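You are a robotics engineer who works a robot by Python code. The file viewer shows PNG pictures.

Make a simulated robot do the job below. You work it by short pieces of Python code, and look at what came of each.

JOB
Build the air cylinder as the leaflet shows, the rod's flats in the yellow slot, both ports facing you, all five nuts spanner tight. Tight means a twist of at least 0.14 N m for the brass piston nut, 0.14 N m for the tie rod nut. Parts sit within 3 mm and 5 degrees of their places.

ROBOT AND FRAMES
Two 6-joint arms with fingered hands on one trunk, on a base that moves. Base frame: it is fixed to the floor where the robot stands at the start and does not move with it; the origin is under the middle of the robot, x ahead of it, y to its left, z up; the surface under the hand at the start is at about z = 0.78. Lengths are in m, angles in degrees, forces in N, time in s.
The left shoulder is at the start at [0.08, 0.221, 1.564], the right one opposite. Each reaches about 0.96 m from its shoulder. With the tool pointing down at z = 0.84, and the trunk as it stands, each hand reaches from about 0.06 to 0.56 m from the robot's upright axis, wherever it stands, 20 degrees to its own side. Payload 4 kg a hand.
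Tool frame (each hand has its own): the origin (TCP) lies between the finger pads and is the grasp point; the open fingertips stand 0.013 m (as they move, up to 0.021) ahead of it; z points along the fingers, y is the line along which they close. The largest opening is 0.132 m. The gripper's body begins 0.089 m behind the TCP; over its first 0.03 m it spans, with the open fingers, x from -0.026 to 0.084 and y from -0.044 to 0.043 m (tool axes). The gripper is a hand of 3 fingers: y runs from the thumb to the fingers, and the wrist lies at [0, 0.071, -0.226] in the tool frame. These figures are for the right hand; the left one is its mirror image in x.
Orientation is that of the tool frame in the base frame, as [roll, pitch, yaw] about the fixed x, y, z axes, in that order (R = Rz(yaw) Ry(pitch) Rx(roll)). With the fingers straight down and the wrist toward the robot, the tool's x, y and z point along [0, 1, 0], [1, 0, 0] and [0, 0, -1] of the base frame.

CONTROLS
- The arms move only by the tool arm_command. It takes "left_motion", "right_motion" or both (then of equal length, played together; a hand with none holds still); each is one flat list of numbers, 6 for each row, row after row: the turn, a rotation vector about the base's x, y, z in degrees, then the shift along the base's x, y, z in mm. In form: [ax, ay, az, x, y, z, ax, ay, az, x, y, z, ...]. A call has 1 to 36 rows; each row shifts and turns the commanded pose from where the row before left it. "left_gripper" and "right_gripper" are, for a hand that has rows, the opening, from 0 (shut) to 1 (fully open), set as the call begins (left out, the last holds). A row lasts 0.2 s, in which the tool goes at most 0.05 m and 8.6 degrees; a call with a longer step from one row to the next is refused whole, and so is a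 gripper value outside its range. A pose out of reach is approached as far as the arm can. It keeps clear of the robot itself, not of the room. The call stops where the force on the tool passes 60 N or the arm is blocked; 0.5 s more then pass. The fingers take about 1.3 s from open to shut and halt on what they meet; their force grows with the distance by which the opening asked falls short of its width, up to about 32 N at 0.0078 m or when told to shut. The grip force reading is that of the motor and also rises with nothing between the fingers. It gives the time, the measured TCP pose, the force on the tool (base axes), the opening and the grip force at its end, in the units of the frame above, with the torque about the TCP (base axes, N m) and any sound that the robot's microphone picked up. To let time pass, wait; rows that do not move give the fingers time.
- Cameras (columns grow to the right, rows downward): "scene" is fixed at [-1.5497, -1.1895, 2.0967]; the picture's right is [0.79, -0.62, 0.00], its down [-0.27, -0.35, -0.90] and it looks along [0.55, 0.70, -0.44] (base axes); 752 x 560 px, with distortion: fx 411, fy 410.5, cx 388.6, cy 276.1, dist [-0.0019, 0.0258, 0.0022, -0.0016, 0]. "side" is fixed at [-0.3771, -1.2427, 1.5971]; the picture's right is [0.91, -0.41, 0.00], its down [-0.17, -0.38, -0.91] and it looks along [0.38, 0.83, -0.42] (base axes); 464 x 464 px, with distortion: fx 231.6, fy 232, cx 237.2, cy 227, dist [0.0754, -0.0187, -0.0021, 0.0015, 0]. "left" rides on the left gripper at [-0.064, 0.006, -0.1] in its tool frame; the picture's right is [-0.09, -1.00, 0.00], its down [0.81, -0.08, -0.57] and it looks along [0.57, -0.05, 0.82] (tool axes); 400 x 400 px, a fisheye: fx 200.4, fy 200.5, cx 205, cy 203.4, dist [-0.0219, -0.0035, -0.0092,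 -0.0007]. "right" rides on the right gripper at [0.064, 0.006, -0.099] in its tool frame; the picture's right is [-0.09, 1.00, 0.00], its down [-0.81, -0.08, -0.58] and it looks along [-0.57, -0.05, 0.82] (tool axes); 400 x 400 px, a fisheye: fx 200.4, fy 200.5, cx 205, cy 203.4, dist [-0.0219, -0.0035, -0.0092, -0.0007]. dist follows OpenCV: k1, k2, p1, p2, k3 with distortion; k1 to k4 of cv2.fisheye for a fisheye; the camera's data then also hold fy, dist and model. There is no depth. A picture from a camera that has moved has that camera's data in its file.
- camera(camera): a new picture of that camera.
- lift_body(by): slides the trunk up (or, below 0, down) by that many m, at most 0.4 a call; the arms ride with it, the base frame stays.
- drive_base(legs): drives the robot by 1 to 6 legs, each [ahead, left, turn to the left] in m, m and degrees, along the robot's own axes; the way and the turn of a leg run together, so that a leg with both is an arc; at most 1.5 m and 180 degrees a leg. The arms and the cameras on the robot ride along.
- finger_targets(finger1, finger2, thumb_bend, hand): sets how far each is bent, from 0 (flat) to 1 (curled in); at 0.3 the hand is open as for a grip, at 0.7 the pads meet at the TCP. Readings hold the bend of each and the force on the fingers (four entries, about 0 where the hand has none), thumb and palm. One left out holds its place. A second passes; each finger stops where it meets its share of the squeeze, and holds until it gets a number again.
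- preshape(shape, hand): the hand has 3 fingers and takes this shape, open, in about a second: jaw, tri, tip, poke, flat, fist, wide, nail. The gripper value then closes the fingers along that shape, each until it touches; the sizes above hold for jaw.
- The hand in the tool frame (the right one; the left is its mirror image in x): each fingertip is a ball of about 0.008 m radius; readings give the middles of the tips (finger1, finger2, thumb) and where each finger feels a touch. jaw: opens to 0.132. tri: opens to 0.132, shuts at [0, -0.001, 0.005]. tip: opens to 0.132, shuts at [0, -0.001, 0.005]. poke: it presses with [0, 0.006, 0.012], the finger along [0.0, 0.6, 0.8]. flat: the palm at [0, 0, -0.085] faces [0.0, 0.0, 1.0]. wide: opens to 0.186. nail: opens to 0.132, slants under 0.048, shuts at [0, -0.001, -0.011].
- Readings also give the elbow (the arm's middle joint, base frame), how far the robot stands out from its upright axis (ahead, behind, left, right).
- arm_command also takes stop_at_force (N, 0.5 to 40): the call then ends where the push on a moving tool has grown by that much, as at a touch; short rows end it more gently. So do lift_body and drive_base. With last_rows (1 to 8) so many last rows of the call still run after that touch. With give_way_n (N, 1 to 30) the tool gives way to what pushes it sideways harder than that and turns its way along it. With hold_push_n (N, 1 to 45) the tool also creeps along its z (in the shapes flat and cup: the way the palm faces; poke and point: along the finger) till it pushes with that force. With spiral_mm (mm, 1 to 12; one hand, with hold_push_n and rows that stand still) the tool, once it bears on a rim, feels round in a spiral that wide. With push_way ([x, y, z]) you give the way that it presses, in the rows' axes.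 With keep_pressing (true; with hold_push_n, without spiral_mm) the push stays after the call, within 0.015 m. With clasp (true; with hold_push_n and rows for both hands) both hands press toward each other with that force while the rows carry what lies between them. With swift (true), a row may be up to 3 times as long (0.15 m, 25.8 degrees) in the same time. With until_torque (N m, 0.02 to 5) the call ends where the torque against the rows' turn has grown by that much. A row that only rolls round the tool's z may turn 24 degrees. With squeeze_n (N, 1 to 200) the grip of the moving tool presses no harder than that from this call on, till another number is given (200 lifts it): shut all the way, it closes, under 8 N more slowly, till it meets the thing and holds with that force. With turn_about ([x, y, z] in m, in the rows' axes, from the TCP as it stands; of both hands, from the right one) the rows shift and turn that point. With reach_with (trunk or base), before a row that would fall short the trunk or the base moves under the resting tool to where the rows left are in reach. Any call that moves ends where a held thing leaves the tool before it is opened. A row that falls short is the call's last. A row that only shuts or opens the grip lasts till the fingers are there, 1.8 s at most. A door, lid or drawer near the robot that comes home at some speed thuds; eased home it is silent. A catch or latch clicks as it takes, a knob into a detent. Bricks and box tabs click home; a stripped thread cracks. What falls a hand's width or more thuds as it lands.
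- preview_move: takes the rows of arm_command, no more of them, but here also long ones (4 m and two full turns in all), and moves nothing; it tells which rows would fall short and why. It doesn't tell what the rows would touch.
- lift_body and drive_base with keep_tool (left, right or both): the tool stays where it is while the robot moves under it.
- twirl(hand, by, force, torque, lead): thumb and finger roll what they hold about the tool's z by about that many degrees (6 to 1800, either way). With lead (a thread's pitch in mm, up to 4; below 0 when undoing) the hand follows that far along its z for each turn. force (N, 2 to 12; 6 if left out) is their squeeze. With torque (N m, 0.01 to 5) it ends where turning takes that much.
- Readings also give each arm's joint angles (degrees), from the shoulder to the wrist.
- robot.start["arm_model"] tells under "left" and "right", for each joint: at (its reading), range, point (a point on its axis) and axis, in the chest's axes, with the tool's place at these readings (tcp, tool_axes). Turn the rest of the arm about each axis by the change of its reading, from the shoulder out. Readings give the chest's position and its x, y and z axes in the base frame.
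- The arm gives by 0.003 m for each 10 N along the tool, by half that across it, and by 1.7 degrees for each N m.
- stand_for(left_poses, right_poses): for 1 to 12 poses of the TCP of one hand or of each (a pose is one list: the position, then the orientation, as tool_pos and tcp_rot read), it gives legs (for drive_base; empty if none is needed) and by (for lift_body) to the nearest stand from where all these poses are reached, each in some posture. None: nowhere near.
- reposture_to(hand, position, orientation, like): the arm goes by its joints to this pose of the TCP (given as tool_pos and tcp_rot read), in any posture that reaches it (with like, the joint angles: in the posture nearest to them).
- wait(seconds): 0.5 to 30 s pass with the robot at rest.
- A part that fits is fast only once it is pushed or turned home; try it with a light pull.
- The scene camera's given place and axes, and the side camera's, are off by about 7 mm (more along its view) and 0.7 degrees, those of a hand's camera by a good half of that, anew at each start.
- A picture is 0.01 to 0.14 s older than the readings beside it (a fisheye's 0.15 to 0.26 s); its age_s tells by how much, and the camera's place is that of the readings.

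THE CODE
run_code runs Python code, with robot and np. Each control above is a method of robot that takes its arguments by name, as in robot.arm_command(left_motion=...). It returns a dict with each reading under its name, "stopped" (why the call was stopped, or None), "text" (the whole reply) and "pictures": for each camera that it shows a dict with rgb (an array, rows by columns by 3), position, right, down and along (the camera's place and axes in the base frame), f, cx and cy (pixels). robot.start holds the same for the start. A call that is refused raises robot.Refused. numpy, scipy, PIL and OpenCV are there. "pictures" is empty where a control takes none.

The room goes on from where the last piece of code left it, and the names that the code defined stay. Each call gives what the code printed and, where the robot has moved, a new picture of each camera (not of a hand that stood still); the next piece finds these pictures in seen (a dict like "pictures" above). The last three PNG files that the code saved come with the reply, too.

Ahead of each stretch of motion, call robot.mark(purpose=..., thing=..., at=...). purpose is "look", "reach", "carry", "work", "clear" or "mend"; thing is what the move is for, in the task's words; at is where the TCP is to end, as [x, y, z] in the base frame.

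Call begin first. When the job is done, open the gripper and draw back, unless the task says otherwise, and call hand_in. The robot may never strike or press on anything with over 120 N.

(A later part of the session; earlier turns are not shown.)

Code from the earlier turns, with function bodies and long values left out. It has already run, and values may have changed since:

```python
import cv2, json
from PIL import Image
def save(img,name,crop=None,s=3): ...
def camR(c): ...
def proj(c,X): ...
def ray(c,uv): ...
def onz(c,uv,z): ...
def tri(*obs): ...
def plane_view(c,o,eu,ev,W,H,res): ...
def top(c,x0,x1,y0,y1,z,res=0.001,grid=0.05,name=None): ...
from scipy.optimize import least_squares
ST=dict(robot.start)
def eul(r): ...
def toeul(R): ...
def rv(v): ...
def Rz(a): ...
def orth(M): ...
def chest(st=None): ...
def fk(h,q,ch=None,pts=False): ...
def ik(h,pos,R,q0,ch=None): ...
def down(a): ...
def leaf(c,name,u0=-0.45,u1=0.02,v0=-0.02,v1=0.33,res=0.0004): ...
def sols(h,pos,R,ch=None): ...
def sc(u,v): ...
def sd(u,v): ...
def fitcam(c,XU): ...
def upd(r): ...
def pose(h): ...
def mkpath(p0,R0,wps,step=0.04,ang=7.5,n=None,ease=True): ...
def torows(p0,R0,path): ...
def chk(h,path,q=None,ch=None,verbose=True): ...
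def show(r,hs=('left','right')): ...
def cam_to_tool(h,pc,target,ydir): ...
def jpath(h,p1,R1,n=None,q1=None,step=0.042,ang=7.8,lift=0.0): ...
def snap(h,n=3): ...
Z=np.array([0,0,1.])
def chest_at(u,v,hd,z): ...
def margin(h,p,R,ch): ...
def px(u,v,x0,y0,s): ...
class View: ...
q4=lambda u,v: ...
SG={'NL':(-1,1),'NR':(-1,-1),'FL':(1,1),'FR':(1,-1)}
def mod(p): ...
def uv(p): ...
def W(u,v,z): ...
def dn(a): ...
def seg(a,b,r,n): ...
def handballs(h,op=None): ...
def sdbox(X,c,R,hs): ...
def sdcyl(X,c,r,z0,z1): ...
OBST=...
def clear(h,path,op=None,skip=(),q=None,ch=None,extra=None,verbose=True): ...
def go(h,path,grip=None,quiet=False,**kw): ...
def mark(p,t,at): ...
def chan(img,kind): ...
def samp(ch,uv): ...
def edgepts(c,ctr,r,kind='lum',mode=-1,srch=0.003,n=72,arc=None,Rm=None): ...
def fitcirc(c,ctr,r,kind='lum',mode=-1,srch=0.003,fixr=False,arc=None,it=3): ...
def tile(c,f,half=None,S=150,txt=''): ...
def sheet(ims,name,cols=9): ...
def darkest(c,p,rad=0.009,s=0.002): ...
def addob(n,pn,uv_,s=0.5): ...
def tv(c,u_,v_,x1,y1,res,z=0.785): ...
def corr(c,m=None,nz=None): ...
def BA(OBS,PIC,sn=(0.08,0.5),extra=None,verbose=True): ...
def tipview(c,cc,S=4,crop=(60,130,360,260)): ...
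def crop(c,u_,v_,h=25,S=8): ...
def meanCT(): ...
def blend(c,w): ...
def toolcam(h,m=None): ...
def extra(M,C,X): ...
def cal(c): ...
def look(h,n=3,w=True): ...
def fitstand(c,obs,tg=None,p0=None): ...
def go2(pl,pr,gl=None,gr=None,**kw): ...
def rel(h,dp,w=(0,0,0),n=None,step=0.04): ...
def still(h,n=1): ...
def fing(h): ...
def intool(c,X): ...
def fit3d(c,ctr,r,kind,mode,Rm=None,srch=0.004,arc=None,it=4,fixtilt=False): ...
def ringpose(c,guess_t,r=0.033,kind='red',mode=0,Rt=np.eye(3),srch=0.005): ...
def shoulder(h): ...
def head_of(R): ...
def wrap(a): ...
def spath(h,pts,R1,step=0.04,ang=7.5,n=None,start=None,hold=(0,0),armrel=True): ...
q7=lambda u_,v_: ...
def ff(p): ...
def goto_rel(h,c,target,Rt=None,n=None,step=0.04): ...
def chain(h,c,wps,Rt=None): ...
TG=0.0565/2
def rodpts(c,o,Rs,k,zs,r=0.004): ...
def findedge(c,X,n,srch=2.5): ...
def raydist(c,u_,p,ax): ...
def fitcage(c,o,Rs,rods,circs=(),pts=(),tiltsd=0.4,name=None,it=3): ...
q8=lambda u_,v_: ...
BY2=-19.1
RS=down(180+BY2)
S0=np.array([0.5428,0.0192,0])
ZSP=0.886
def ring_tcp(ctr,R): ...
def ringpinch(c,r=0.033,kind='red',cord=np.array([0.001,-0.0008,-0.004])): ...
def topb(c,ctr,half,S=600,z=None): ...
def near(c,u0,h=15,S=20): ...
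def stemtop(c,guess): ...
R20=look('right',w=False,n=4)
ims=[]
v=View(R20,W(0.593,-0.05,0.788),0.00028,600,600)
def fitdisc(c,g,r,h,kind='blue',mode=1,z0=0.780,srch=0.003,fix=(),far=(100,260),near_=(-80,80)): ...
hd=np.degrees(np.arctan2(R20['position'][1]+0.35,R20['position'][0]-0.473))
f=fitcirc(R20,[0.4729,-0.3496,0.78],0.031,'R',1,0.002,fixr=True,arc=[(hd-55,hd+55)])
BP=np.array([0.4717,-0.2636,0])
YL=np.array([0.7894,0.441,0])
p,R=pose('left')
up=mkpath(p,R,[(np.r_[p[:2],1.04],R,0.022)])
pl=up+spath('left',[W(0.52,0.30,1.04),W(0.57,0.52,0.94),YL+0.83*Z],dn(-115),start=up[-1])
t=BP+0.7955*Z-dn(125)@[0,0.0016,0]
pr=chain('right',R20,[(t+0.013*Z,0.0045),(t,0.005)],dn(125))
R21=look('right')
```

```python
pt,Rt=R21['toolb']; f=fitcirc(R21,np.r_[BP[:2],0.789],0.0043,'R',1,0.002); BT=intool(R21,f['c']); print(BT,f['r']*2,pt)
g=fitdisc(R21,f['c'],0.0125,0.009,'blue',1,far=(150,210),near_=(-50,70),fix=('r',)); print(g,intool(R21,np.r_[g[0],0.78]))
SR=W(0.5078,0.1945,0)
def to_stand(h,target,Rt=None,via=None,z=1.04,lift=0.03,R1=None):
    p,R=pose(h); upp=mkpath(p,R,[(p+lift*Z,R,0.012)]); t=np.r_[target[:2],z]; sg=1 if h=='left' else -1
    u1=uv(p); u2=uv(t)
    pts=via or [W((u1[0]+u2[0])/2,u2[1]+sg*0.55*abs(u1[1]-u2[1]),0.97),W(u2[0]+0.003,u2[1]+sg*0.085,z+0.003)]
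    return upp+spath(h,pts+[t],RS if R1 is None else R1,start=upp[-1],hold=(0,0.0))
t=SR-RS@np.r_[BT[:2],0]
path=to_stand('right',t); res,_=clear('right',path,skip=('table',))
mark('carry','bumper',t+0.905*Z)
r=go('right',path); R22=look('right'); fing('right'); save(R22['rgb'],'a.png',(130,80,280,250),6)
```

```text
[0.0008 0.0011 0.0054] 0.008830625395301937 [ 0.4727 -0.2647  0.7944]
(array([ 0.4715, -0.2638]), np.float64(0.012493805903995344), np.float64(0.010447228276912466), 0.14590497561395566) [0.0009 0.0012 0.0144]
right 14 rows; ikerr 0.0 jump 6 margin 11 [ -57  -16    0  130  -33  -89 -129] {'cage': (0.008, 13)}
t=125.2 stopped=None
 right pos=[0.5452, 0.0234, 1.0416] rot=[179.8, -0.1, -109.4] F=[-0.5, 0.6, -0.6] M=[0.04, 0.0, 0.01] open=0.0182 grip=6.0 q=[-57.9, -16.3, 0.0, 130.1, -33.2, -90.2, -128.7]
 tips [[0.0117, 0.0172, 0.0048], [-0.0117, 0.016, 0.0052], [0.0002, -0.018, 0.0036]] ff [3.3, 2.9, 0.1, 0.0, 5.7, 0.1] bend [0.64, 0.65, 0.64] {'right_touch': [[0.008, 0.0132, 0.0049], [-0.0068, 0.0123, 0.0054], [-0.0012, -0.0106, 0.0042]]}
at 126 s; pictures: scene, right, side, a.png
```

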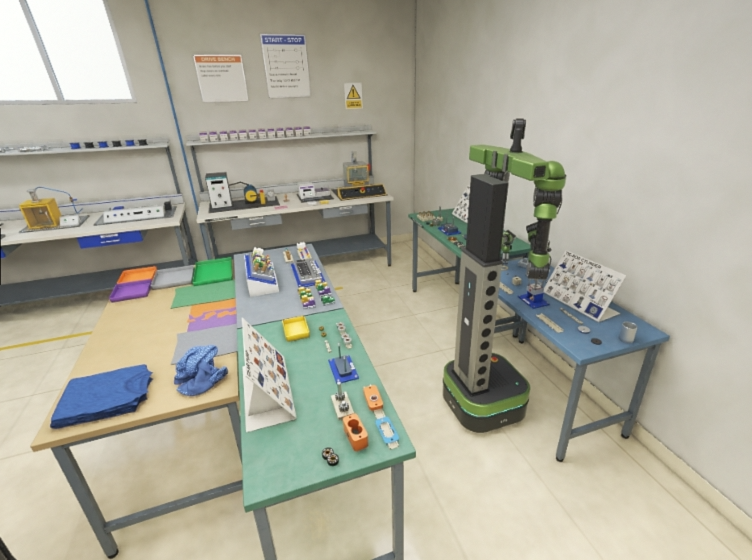

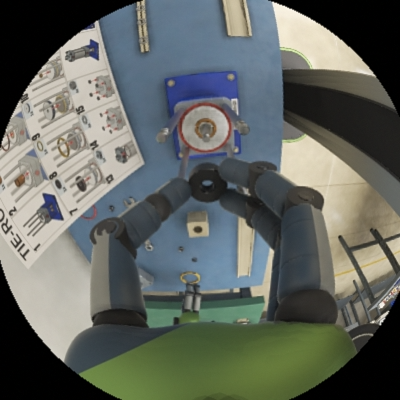

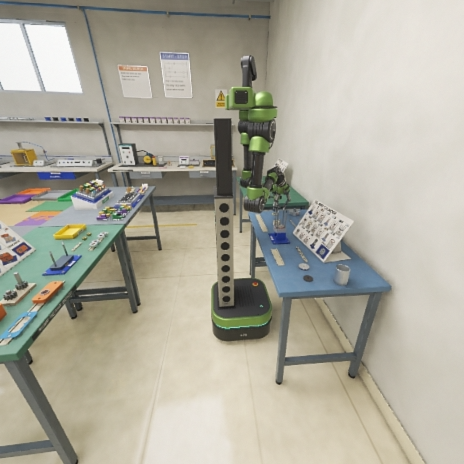

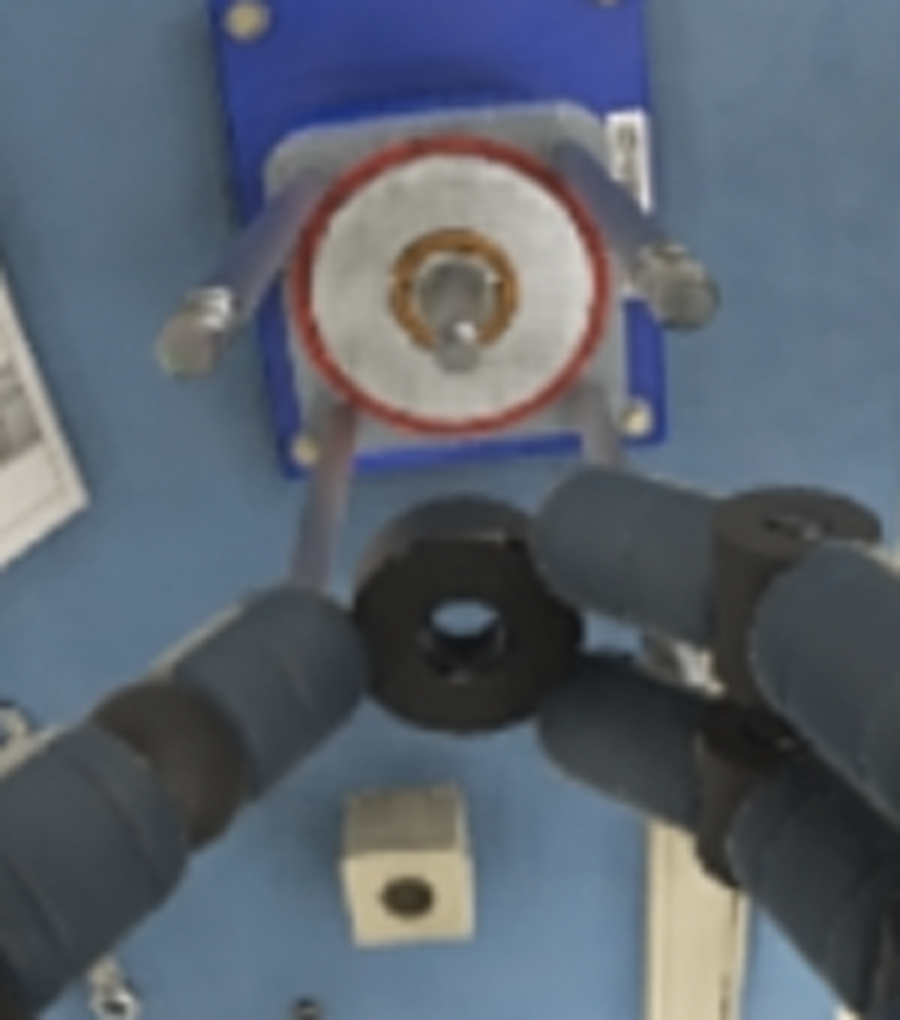

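```python
f=fitcirc(R22,SR+0.884*Z,0.033,'red',0,0.003); print(uv(f['c']),f['r']*2); st=onz(R22,px(458,349,130,80,6),0.939); print('stem',uv(st)); pt,Rt=R22['toolb']; print(uv(pt))
c0=np.r_[(f['c'][:2]+st[:2])/2,0]; t=c0-RS@np.r_[BT[:2],0]
r=go('right',chain('right',R22,[(t+1.028*Z,0.02),(t+0.959*Z,0.02)],RS)); fing('right')
def cage(c,h,ring=True,name='a.png',circs=None,o=None):
    pt,Rt=c['toolb']; zt=min(0.997,pt[2]+0.075); zf=pt[2]
    if h=='left': rods={'NL':(0.90,zt),'FL':(0.90,zt),'NR':(zf+0.022,zt),'FR':(zf+0.002,zt)}; arc=[(-30,150)]
    else: rods={'NR':(0.90,zt),'FR':(0.90,zt),'NL':(zf+0.022,zt),'FL':(zf+0.002,zt)}; arc=[(210,390)]
    if circs is None: circs=[(0.884,0.033,'red',0,arc)]
    o,Rs=fitcage(c,(o if o is not None else (S0 if h=='left' else SR))+ZSP*Z,Rz(BY2),rods,circs,name=name,tiltsd=0.3)
    return o,Rs
def axis_in_tool(c,o,Rs,z):
    pt,Rt=c['toolb']; a=Rt.T@Rs[:,2]; b=Rt.T@(o-pt); return b+a*(z-b[2])/a[2]
R23=look('right'); o,Rs=cage(R23,'right'); print('axis at part',axis_in_tool(R23,o,Rs,0.0144),'at palm',axis_in_tool(R23,o,Rs,-0.09),'part',BT,'U in tool',R23['toolb'][1].T@Rs[:,0])
```

```text
[0.5095 0.1951 0.884 ] 0.0665964678080734
stem [0.5084 0.1933 0.939 ]
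[0.5105 0.1982 1.0412]
t=127.5 stopped=None
 right pos=[0.5434, 0.0182, 0.9585] rot=[180.0, 0.2, -108.9] F=[0.5, 0.2, 0.1] M=[0.05, 0.0, -0.02] open=0.0189 grip=5.9 q=[-57.4, -19.5, 0.0, 118.6, -33.6, -77.2, -121.3]
 tips [[0.0117, 0.0172, 0.0048], [-0.0117, 0.016, 0.0052], [0.0002, -0.018, 0.0036]] ff [3.3, 3.4, 0.0, 0.1, 6.2, 0.0] bend [0.64, 0.65, 0.64] {'right_touch': [[0.0078, 0.0133, 0.0051], [-0.0076, 0.012, 0.0053], [-0.001, -0.0115, 0.0038]]}
cage [0.5441 0.021  0.8837] uv [0.5087 0.1943 0.8837] tilt [-0.1581  0.0587] yaw -18.54 dr [-0.0606  0.6099] sd [0.13 0.18 0.7  0.14 0.09 0.16]
axis at part [-0.0005 -0.      0.0144] at palm [-0.0008  0.0003 -0.09  ] part [0.0008 0.0011 0.0054] U in tool [-0.0073 -1.     -0.0035]
at 128 s; pictures: scene, right, side, a.png
```

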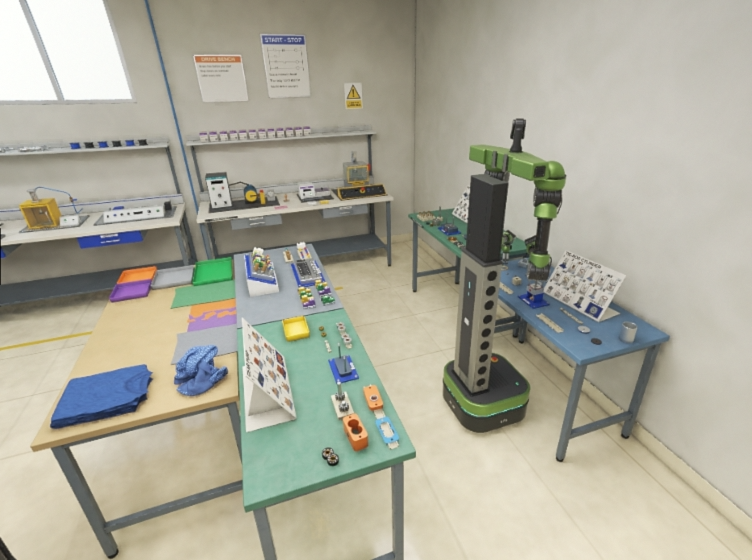

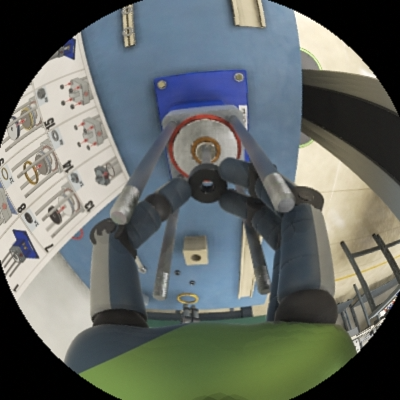

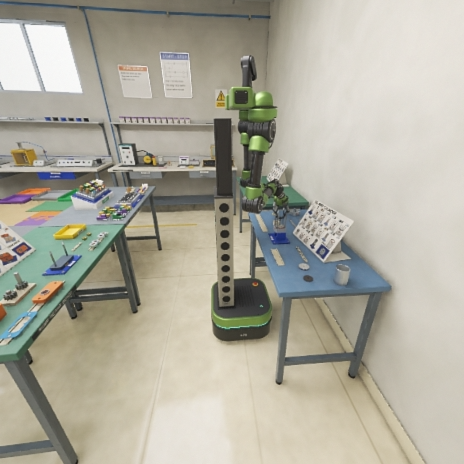

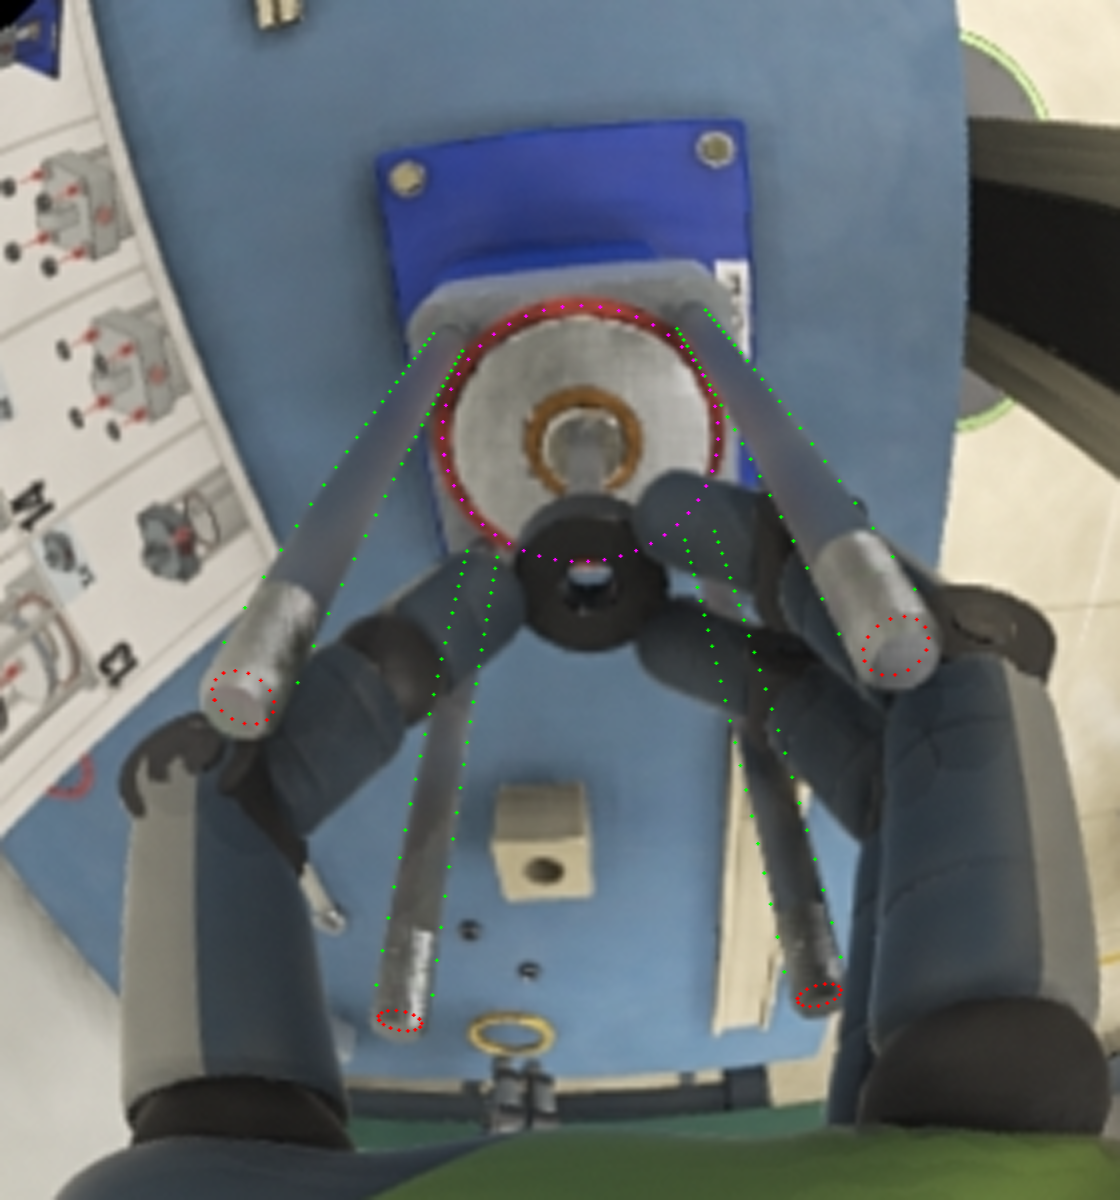

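```python
def insert(h,c,o,Rs,part,zb,segs,force=2.5,yaw=True):
    "line the part's axis (tool xy) up with the cage axis at tool depth zb, then go down by segs [(depth,step)]"
    pt,Rt=c['toolb']; a=axis_in_tool(c,o,Rs,zb); d=Rt@np.r_[a[:2]-np.array(part[:2]),0]; d[2]=0
    u_=Rt.T@Rs[:,0]; k=np.round(np.degrees(np.arctan2(u_[0],-u_[1]))/90)*90; w=-(np.degrees(np.arctan2(u_[0],-u_[1]))-k) if yaw else 0
    p,R=pose(h); R1=Rz(w)@R; print('shift',uv(d),'yaw',round(w,2))
    path=mkpath(p,R,[(p+d-dz*Z,R1,st_) for dz,st_ in segs])
    return go(h,path,stop_at_force=force)
r=insert('right',R23,o,Rs,BT,0.0144,[(0.002,0.002),(0.010,0.0015),(0.050,0.006),(0.056,0.0015)]); fing('right')
R24=look('right'); print(R24['toolb'][0],ST.get('right_mean force')); save(R24['rgb'],'a.png',(130,100,280,270),6)
```

```text
shift [0.0012 0.0013 0.    ] yaw 0.42
t=132.8 stopped=stopped in row 19 (right hand): the force on the tool changed by as much as was asked; the commanded pose now lies on the row's line, as far along as the tool got
 right pos=[0.5443, 0.0217, 0.9058] rot=[-179.9, -0.1, -108.4] F=[-1.0, -0.4, 1.8] M=[0.03, 0.03, 0.0] open=0.0187 grip=5.7 q=[-57.6, -19.1, 0.0, 109.4, -35.4, -69.8, -116.3]
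['clock: 132.8', "right joints allow a turn about the tool's z of: [70.0, -40.0]", "stopped in row 19 (right hand): the force on the tool changed by as much as was asked; the commanded pose now lies on the row's line, as far along as the tool got"]
 tips [[0.0117, 0.0172, 0.0048], [-0.0117, 0.016, 0.0052], [0.0002, -0.018, 0.0036]] ff [4.1, 3.3, 0.0, 0.1, 6.0, 0.1] bend [0.65, 0.65, 0.64] {'right_touch': [[0.0078, 0.0132, 0.0045], [-0.007, 0.0117, 0.0051], [-0.0006, -0.0112, 0.004]]}
[0.5448 0.0228 0.906 ] [-0.16, -0.03, 1.43]
at 133 s; pictures: scene, right, side, a.png
```

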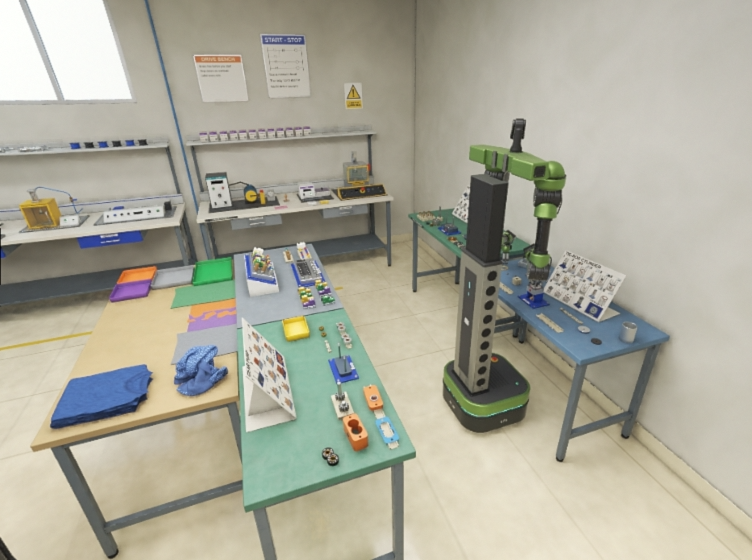

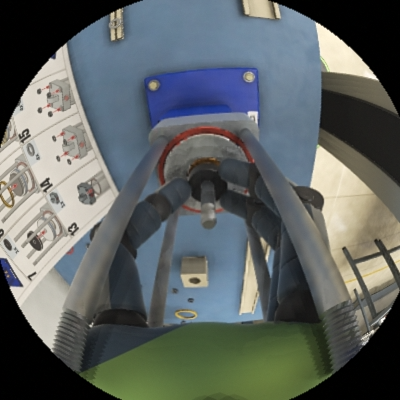

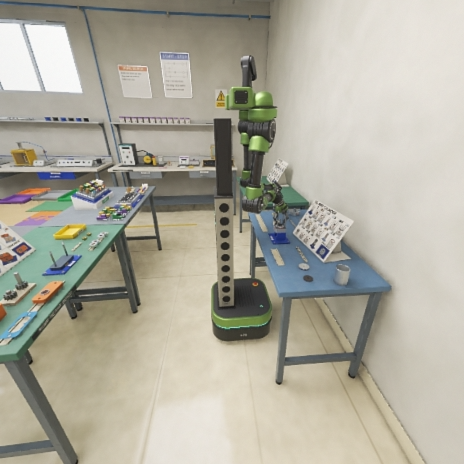

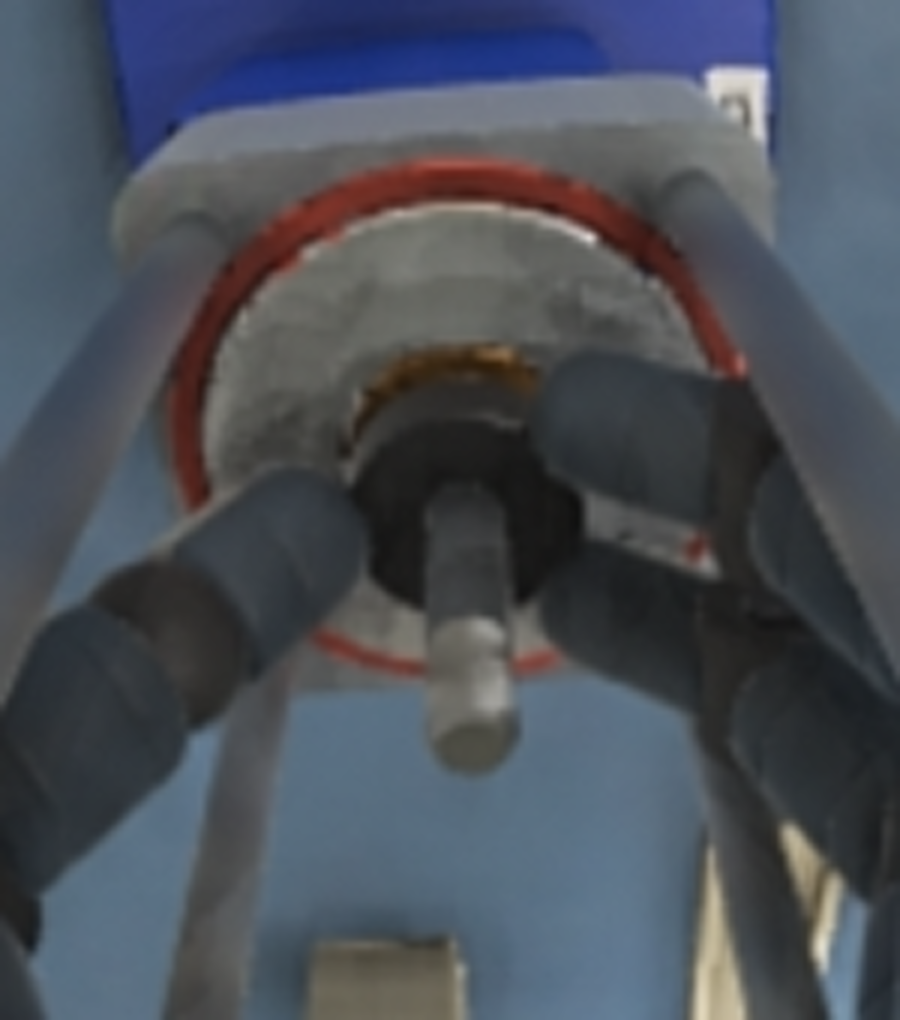

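```python
def leave(h,target,R1,grip,via=None,z=1.04,wait=2,op=None):
    p,R=pose(h); up=mkpath(p,R,[(np.r_[p[:2],z],R,0.022)]); sg=1 if h=='left' else -1; u1=uv(p); u2=uv(target)
    pts=via or [W(u1[0]+0.003,u1[1]+sg*0.085,z+0.002),W((u1[0]+u2[0])/2,u1[1]+sg*0.6*abs(u1[1]-u2[1]),0.95)]
    rest=spath(h,pts+[target],R1,start=up[-1]); res,_=clear(h,rest,op=op,q=chk(h,up,verbose=False)[0])
    return still(h,wait)+up+rest
HR=np.array([0.4751,-0.3491,0])
path=leave('right',HR+0.825*Z,dn(125),None,op=0.078)
mark('clear','bumper',pose('right')[0]+0.13*Z)
r=go('right',path[:9],grip=0.3)
mark('reach','piston half',HR+0.795*Z)
r=go('right',path[9:],grip=0.6,squeeze_n=200) 
R25=look('right'); f=fitcirc(R25,HR+0.789*Z,0.031,'R',-1,0.003); print(f['c'],f['r']*2,R25['toolb'][0])
```

```text
right 12 rows; ikerr 0.0 jump 8 margin 10 [  24  -18    0   95  -28  -45 -134] {'table': (0.027, 11), 'cage': (0.011, 0)}
t=136.4 stopped=None
 right pos=[0.5446, 0.0215, 1.0401] rot=[-179.8, 0.0, -108.5] F=[0.9, 0.4, 0.0] M=[0.01, -0.01, -0.04] open=0.0392 grip=0.1 q=[-57.6, -17.1, 0.0, 130.4, -33.0, -88.9, -129.3]
t=139.4 stopped=None
 right pos=[0.4751, -0.3498, 0.8265] rot=[179.9, 0.1, -163.5] F=[-0.3, 0.2, -0.6] M=[0.02, -0.02, -0.01] open=0.0801 grip=0.1 q=[24.4, -18.4, 0.0, 95.2, -27.6, -44.4, -135.1]
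[ 0.4742 -0.3491  0.789 ] 0.06192157296748758 [ 0.475  -0.349   0.8254]
at 140 s; pictures: scene, right, side
```

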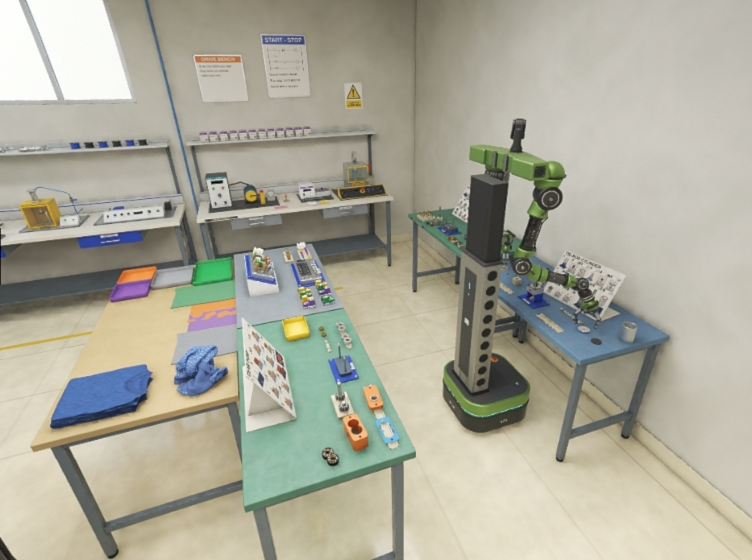

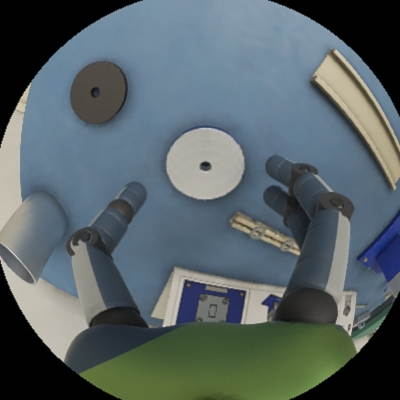

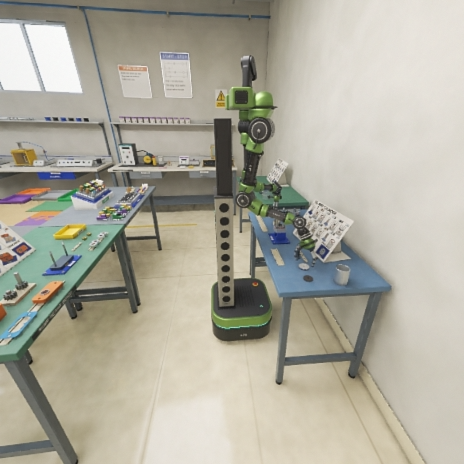

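```python
def touch_close(h,c,t,R1,sq,push=1.5,n=7):
    r=go(h,chain(h,c,[(np.r_[t[:2],t[2]+0.006],0.012),(t,0.003)],R1),quiet=True)
    r=go(h,still(h,3),hold_push_n=push,quiet=True)
    r=go(h,still(h,n),grip=0,squeeze_n=sq); fing(h); return r
t=np.r_[f['c'][:2],0.7955]-dn(125)@[0,0.0005,0]
touch_close('right',R25,t,dn(125),8)
R26=look('right'); fing('right'); show({},('right',)); pt,Rt=R26['toolb']
f=fitcirc(R26,HR+0.789*Z,0.031,'R',-1,0.003); g=fitcirc(R26,f['c'],0.0045,'R',1,0.002); HT=intool(R26,f['c']); print(HT,f['r']*2,intool(R26,g['c']),g['r']*2,pt)
save(R26['rgb'],'a.png',(110,110,300,260),5)
```

```text
t=144.1 stopped=None
 right pos=[0.4751, -0.3511, 0.7935] rot=[179.9, -0.4, -164.1] F=[0.5, 1.0, 1.4] M=[0.1, 0.01, -0.03] open=0.0561 grip=8.1 q=[24.2, -16.2, 0.0, 87.9, -31.1, -40.6, -130.6]
 tips [[0.0124, 0.0366, 0.0056], [-0.012, 0.0378, 0.0044], [0.0004, -0.036, 0.0046]] ff [5.3, 4.0, 0.1, 0.0, 7.0, 0.1] bend [0.52, 0.53, 0.53] {'right_touch': [[0.0097, 0.0331, 0.0075], [-0.0099, 0.0326, 0.0072], [0.0009, -0.0291, 0.0043]]}
 tips [[0.0124, 0.0366, 0.0056], [-0.012, 0.0378, 0.0044], [0.0004, -0.036, 0.0046]] ff [5.5, 4.0, 0.0, 0.1, 7.0, 0.2] bend [0.52, 0.53, 0.53] {'right_touch': [[0.0085, 0.0328, 0.0071], [-0.01, 0.032, 0.0057], [0.0003, -0.0286, 0.0046]]}
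t=-1.0 stopped=None
 right pos=[0.4751, -0.3511, 0.7935] rot=[179.9, -0.4, -164.1] F=[0.1, 0.4, 1.7] M=[0.11, 0.02, 0.02] open=0.0561 grip=8.3 q=[24.2, -16.2, 0.0, 87.9, -31.1, -40.6, -130.6]
[0.0001 0.0013 0.0054] 0.062077450593432476 [0.0002 0.0015 0.0054] 0.008667202393417712 [ 0.4753 -0.3506  0.7944]
at 145 s; pictures: scene, right, side, a.png
```

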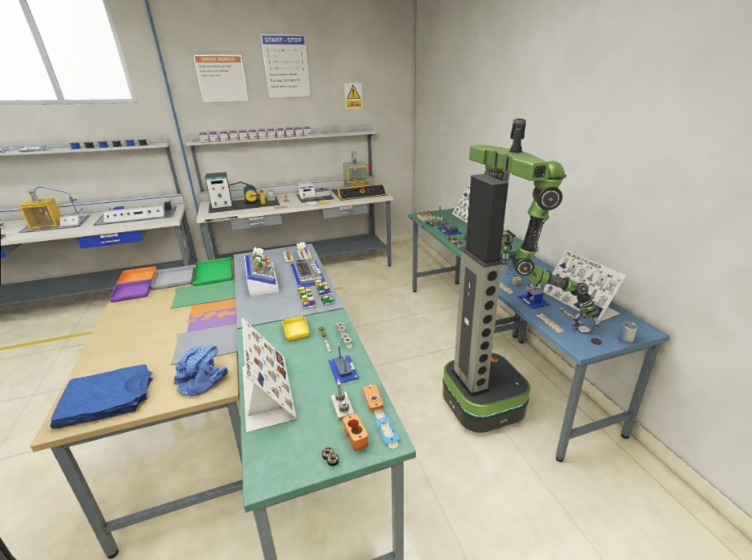

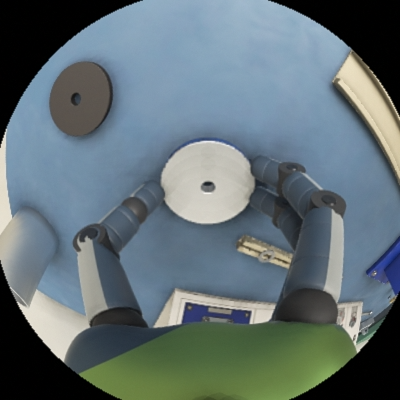

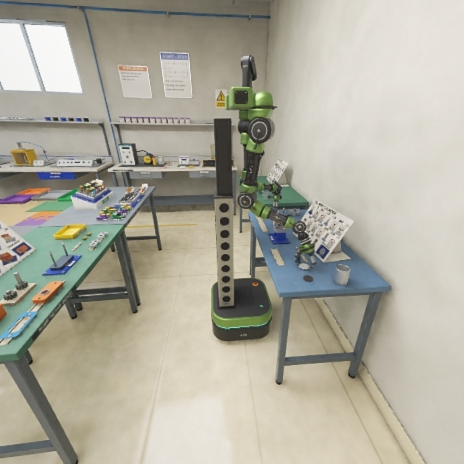

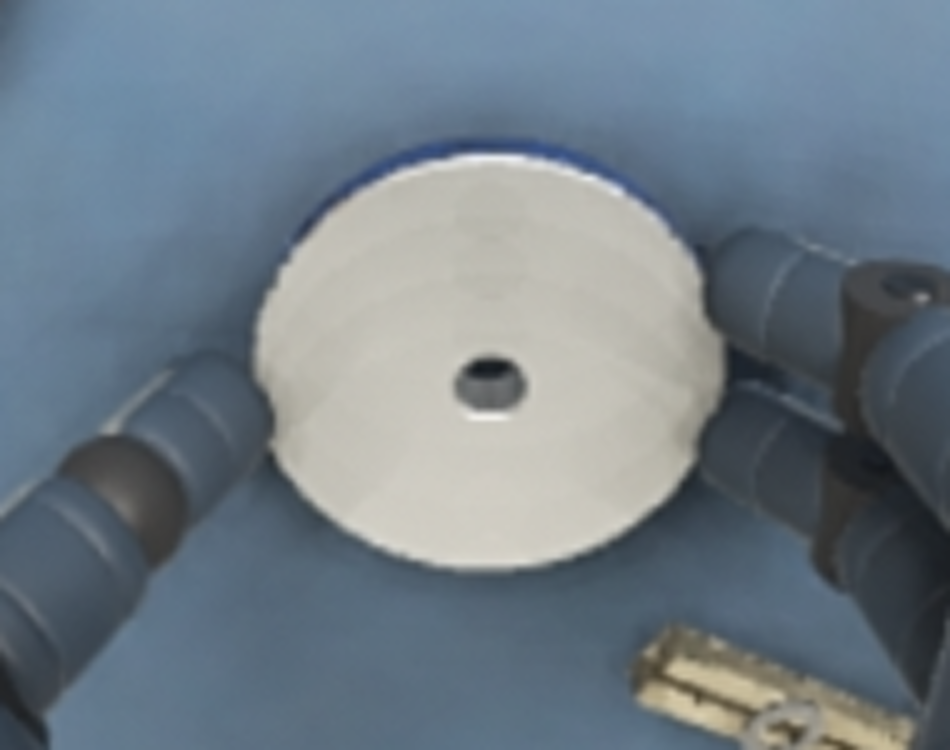

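```python
SR=W(0.5085,0.1940,0)
t=SR-RS@np.r_[HT[:2],0]
path=to_stand('right',t,z=1.042); res,_=clear('right',path,skip=('table',),extra=np.array([[0.02,0,0.01,0.012],[-0.02,0,0.01,0.012]]))
mark('carry','piston half',t+0.914*Z)
r=go('right',path); R27=look('right'); fing('right'); save(R27['rgb'],'b.png',(110,80,300,260),5)
pt,Rt=R27['toolb']
def inhand(c,guess,r,kind='R',mode=-1,srch=0.002):
    p,R=c['toolb']; f=fit3d(c,p+R@np.array(guess),r,kind,mode,Rm=R,srch=srch); ct=R.T@(f['c']-p); n=R.T@f['R'][:,2]
    print('in hand',ct,'tilt',np.round(np.degrees(n[:2]),1),f['n'],round(f['rms'],2)); return ct,n
inhand(R27,HT,0.031,'lum',2)
f=fitcirc(R27,SR+0.884*Z,0.033,'red',0,0.003); print(uv(f['c']),f['r']*2,f['n'],uv(pt))
```

```text
right 15 rows; ikerr 0.0 jump 8 margin 10 [ -57  -16    0  130  -33  -90 -130] {'cage': (0.006, 14)}
t=148.3 stopped=None
 right pos=[0.5457, 0.0202, 1.0428] rot=[-179.9, 0.5, -108.7] F=[0.2, 0.5, -1.3] M=[-0.02, -0.02, 0.0] open=0.0557 grip=7.7 q=[-57.1, -17.1, 0.0, 130.8, -32.5, -89.1, -129.4]
 tips [[0.0124, 0.0366, 0.0056], [-0.012, 0.0378, 0.0044], [0.0004, -0.036, 0.0046]] ff [4.3, 3.3, 0.0, 0.0, 7.2, 0.1] bend [0.53, 0.53, 0.53] {'right_touch': [[0.0087, 0.0312, 0.0052], [-0.0081, 0.0313, 0.0053], [0.0007, -0.0295, 0.0049]]}
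in hand [0.0004 0.0013 0.0054] tilt [ 0.  -0.9] 55 0.09
[0.5087 0.1951 0.884 ] 0.06645114930688192 50 [0.5098 0.1958 1.0419]
at 149 s; pictures: scene, right, side, b.png
```

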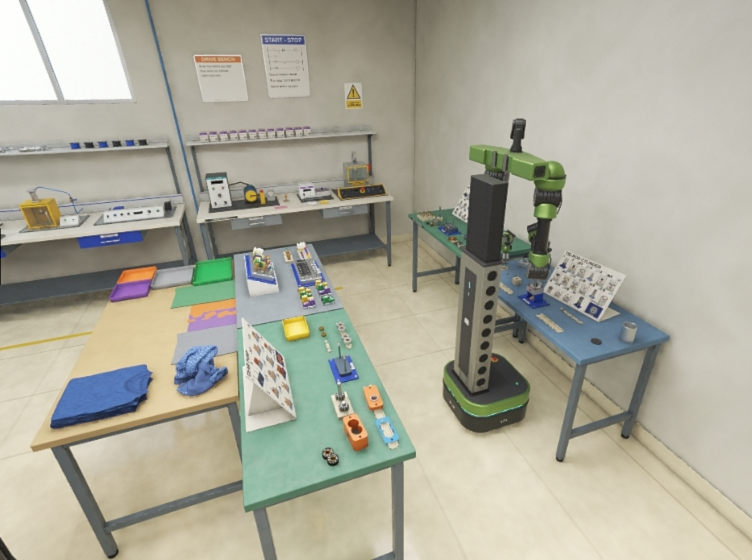

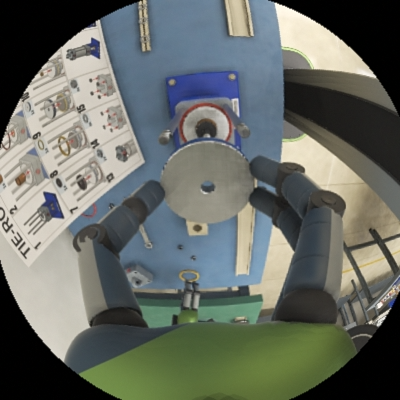

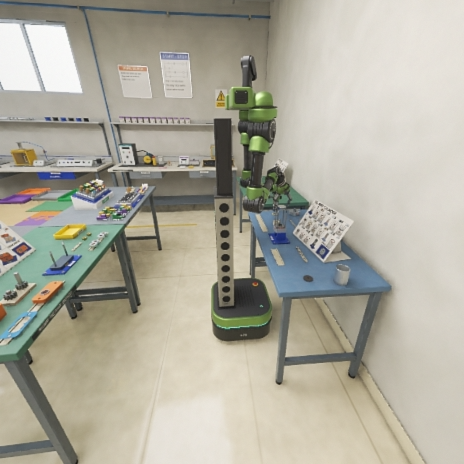

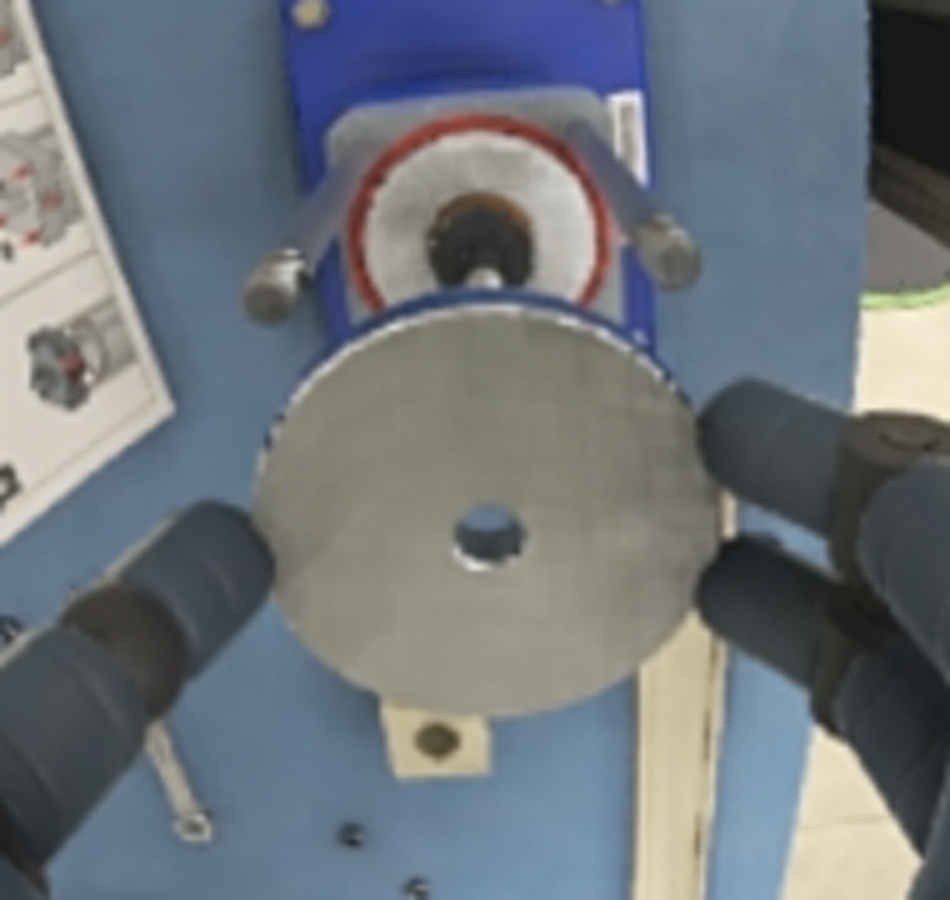

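```python
def cage2(c,h,zlo=0.90,name=None,zsd=0.6,o=None,rods=None,hide=0.022):
    "cage pose from the tie rods' outlines alone, height from the robot"
    pt,Rt=c['toolb']; zt=min(0.997,pt[2]+0.075); zf=pt[2]
    if rods is None:
        rods={'NL':(zlo,zt),'FL':(zlo,zt),'NR':(zf+hide,zt),'FR':(zf+hide-0.012,zt)} if h=='left' else {'NR':(zlo,zt),'FR':(zlo,zt),'NL':(zf+hide,zt),'FL':(zf+hide-0.012,zt)}
    o=np.array(o if o is not None else (S0 if h=='left' else SR))+ZSP*Z; Rs=Rz(BY2 if h=='left' else -18.7)
    for k_ in range(3):
        E={}
        for k,zr in rods.items():
            e=[findedge(c,X,n,4.5 if k_==0 else 2) for X,n in rodpts(c,o,Rs,k,np.arange(zr[0],zr[1],0.002))]; E[k]=np.array([x[0] for x in e if x and x[1]>10])
        def f(p):
            oo=o+np.r_[p[:2],0]/1000; R_=rv(p[2:5])@Rs; res=[]
            for k,u_ in E.items():
                if len(u_)<2: continue
                i,j=SG[k]; pp=oo+R_@[i*TG,j*TG,0.07]; res.append((raydist(c,u_,pp,R_[:,2])-0.004-p[5]/1000)/np.linalg.norm(pp-c['position'])*200/0.6)
            res.append(np.degrees(R_[:2,2])/0.15); res.append(p[5:]/0.2); return np.concatenate(res)
        s=least_squares(f,np.zeros(6),loss='cauchy',f_scale=1.0); o=o+np.r_[s.x[:2],0]/1000; Rs=rv(s.x[2:5])@Rs
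    print('cage uv',uv(o),'tilt',np.round(np.degrees(Rs[:2,2]),2),'yaw %.2f'%np.degrees(np.arctan2(Rs[1,0],Rs[0,0])),'n',{k:len(v) for k,v in E.items()},'med',round(float(np.median(np.abs(s.fun))),2))
    if name:
        S=3; x0,y0=40,40; im=cv2.resize(np.ascontiguousarray(c['rgb'][40:360,40:360]),None,fx=S,fy=S,interpolation=cv2.INTER_CUBIC)
        for k in SG:
            for a,b in proj(c,np.array([X for X,n in rodpts(c,o,Rs,k,np.arange(0.885,1.014,0.006))])): cv2.circle(im,(int(8*((a-x0+.5)*S-.5)),int(8*((b-y0+.5)*S-.5))),8,(0,255,0),-1,cv2.LINE_AA,3)
        Image.fromarray(im).save(name)
    return o,Rs
o,Rs=cage2(R23,'right'); print('check on the bumper picture',axis_in_tool(R23,o,Rs,0.0144))
o,Rs=cage2(R24,'right'); print('bumper seated',axis_in_tool(R24,o,Rs,0.01),BT)
HT=np.array([0.0003,0.0013,0.0054]); t=W(0.5085,0.1945,0)-RS@np.r_[HT[:2],0]
r=go('right',chain('right',R27,[(t+1.028*Z,0.02),(t+0.960*Z,0.02)],down(180-18.7))); fing('right')
R28=look('right'); o,Rs=cage2(R28,'right',name='a.png'); print(axis_in_tool(R28,o,Rs,0.0144)); inhand(R28,HT,0.031,'lum',2)
```

```text
cage uv [0.5084 0.1943 0.886 ] tilt [0.03 0.01] yaw -18.38 n {'NR': 98, 'FR': 80, 'NL': 16, 'FL': 28} med 0.29
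check on the bumper picture [-0.0004  0.0001  0.0144]
cage uv [0.5079 0.1961 0.886 ] tilt [ 0.09 -0.13] yaw -18.42 n {'NR': 82, 'FR': 73, 'NL': 49, 'FL': 65} med 0.44
bumper seated [0.0002 0.0009 0.01  ] [0.0008 0.0011 0.0054]
t=150.4 stopped=None
 right pos=[0.5446, 0.0183, 0.9601] rot=[-179.8, -0.2, -108.8] F=[-0.1, 0.2, -0.4] M=[0.02, 0.01, 0.0] open=0.0557 grip=7.6 q=[-57.5, -19.4, 0.0, 118.6, -34.1, -77.4, -121.4]
 tips [[0.0124, 0.0366, 0.0056], [-0.012, 0.0378, 0.0044], [0.0004, -0.036, 0.0046]] ff [4.2, 3.3, 0.0, 0.0, 7.2, 0.0] bend [0.53, 0.53, 0.53] {'right_touch': [[0.0085, 0.0308, 0.0049], [-0.0089, 0.0308, 0.0049], [0.0003, -0.0287, 0.0039]]}
cage uv [0.5086 0.1941 0.886 ] tilt [0.23 0.15] yaw -18.27 n {'NR': 98, 'FR': 74, 'NL': 16, 'FL': 27} med 0.29
[-0.0013  0.0012  0.0144]
in hand [0.0001 0.0012 0.0058] tilt [-0.9 -1.3] 64 0.11
at 151 s; pictures: scene, right, side, a.png
```

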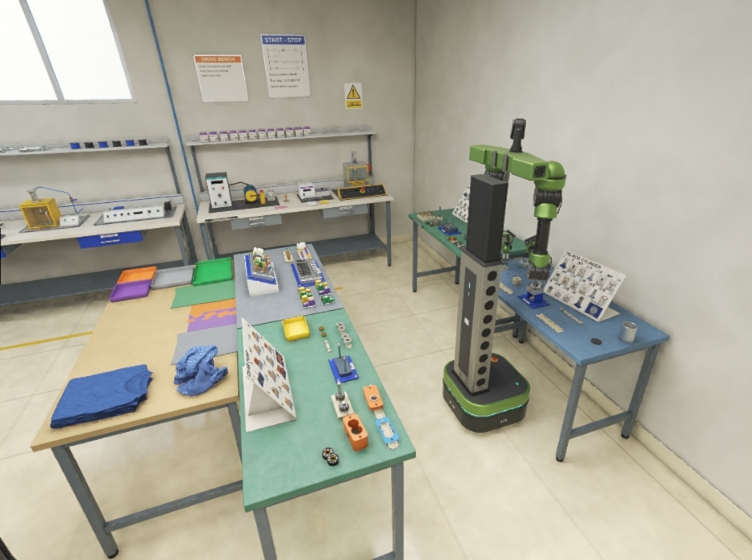

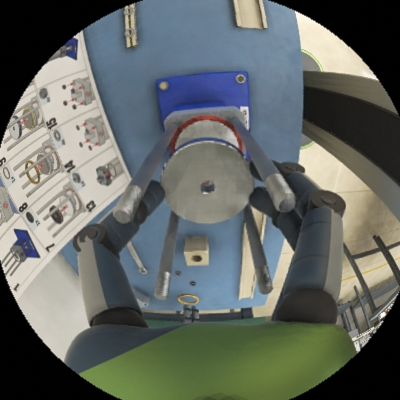

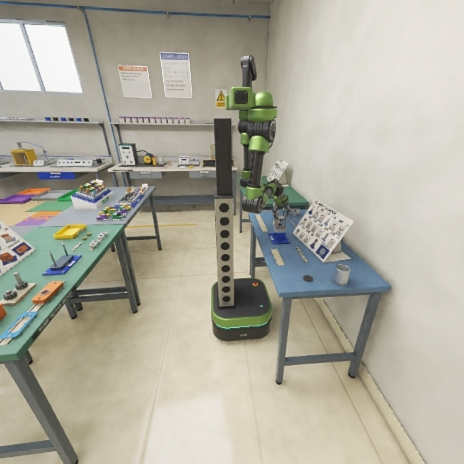

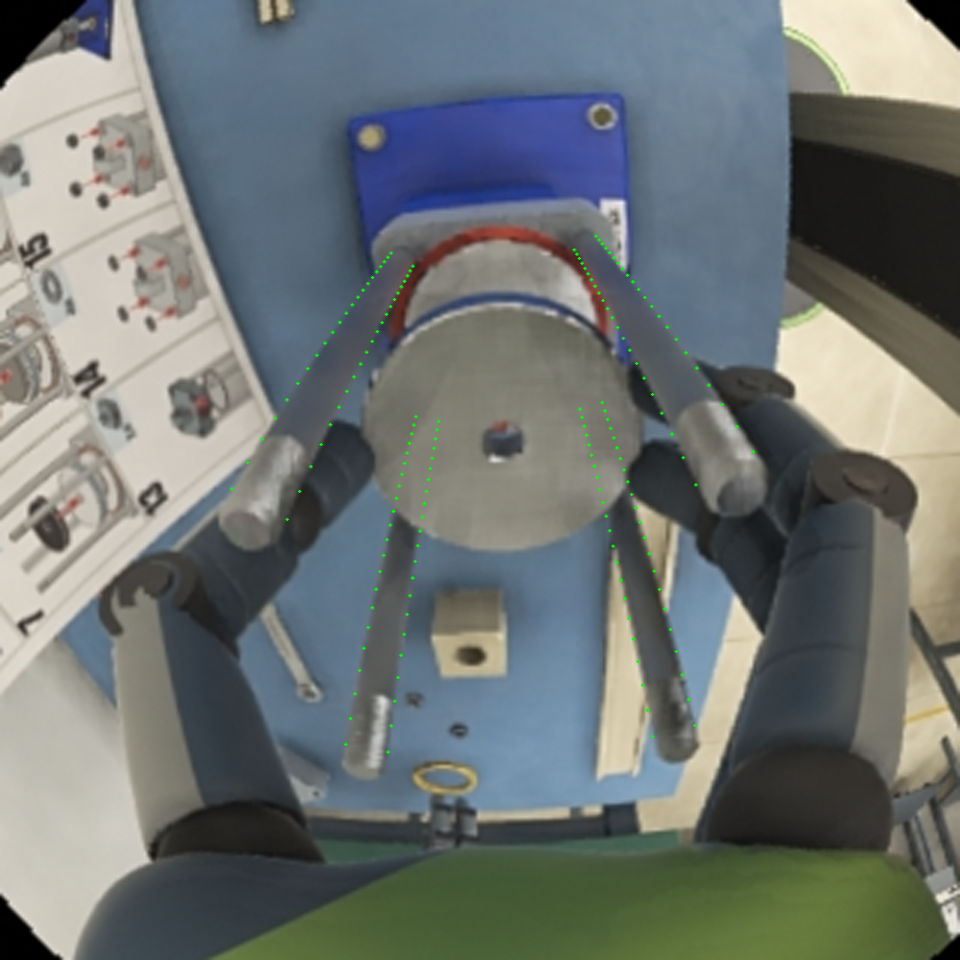

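```python
r=insert('right',R28,o,Rs,[0.0001,0.0012],0.0144,[(0.003,0.003),(0.011,0.0015),(0.040,0.006),(0.049,0.0015)]); fing('right')
R29=look('right'); print(R29['toolb'][0],ST.get('right_mean force')); save(R29['rgb'],'a.png',(110,100,300,270),5)
```

```text
shift [-0.      0.0014  0.    ] yaw 0.51
t=155.3 stopped=stopped in row 19 (right hand): the force on the tool changed by as much as was asked; the commanded pose now lies on the row's line, as far along as the tool got
 right pos=[0.5441, 0.0216, 0.9159] rot=[-179.9, -0.1, -108.3] F=[0.0, 0.0, 0.1] M=[0.02, -0.03, -0.03] open=0.0557 grip=7.8 q=[-57.6, -19.2, 0.0, 111.2, -35.0, -71.3, -117.5]
['clock: 155.3', "right joints allow a turn about the tool's z of: [70.0, -40.0]", "stopped in row 19 (right hand): the force on the tool changed by as much as was asked; the commanded pose now lies on the row's line, as far along as the tool got"]
 tips [[0.0124, 0.0366, 0.0056], [-0.012, 0.0378, 0.0044], [0.0004, -0.036, 0.0046]] ff [4.6, 3.5, 0.0, 0.1, 7.5, 0.4] bend [0.53, 0.53, 0.53] {'right_touch': [[0.0082, 0.031, 0.005], [-0.009, 0.0312, 0.0052], [0.0011, -0.0295, 0.0049]]}
[0.5449 0.0222 0.9164] [-0.73, -0.2, -0.49]
at 156 s; pictures: scene, right, side, a.png
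```

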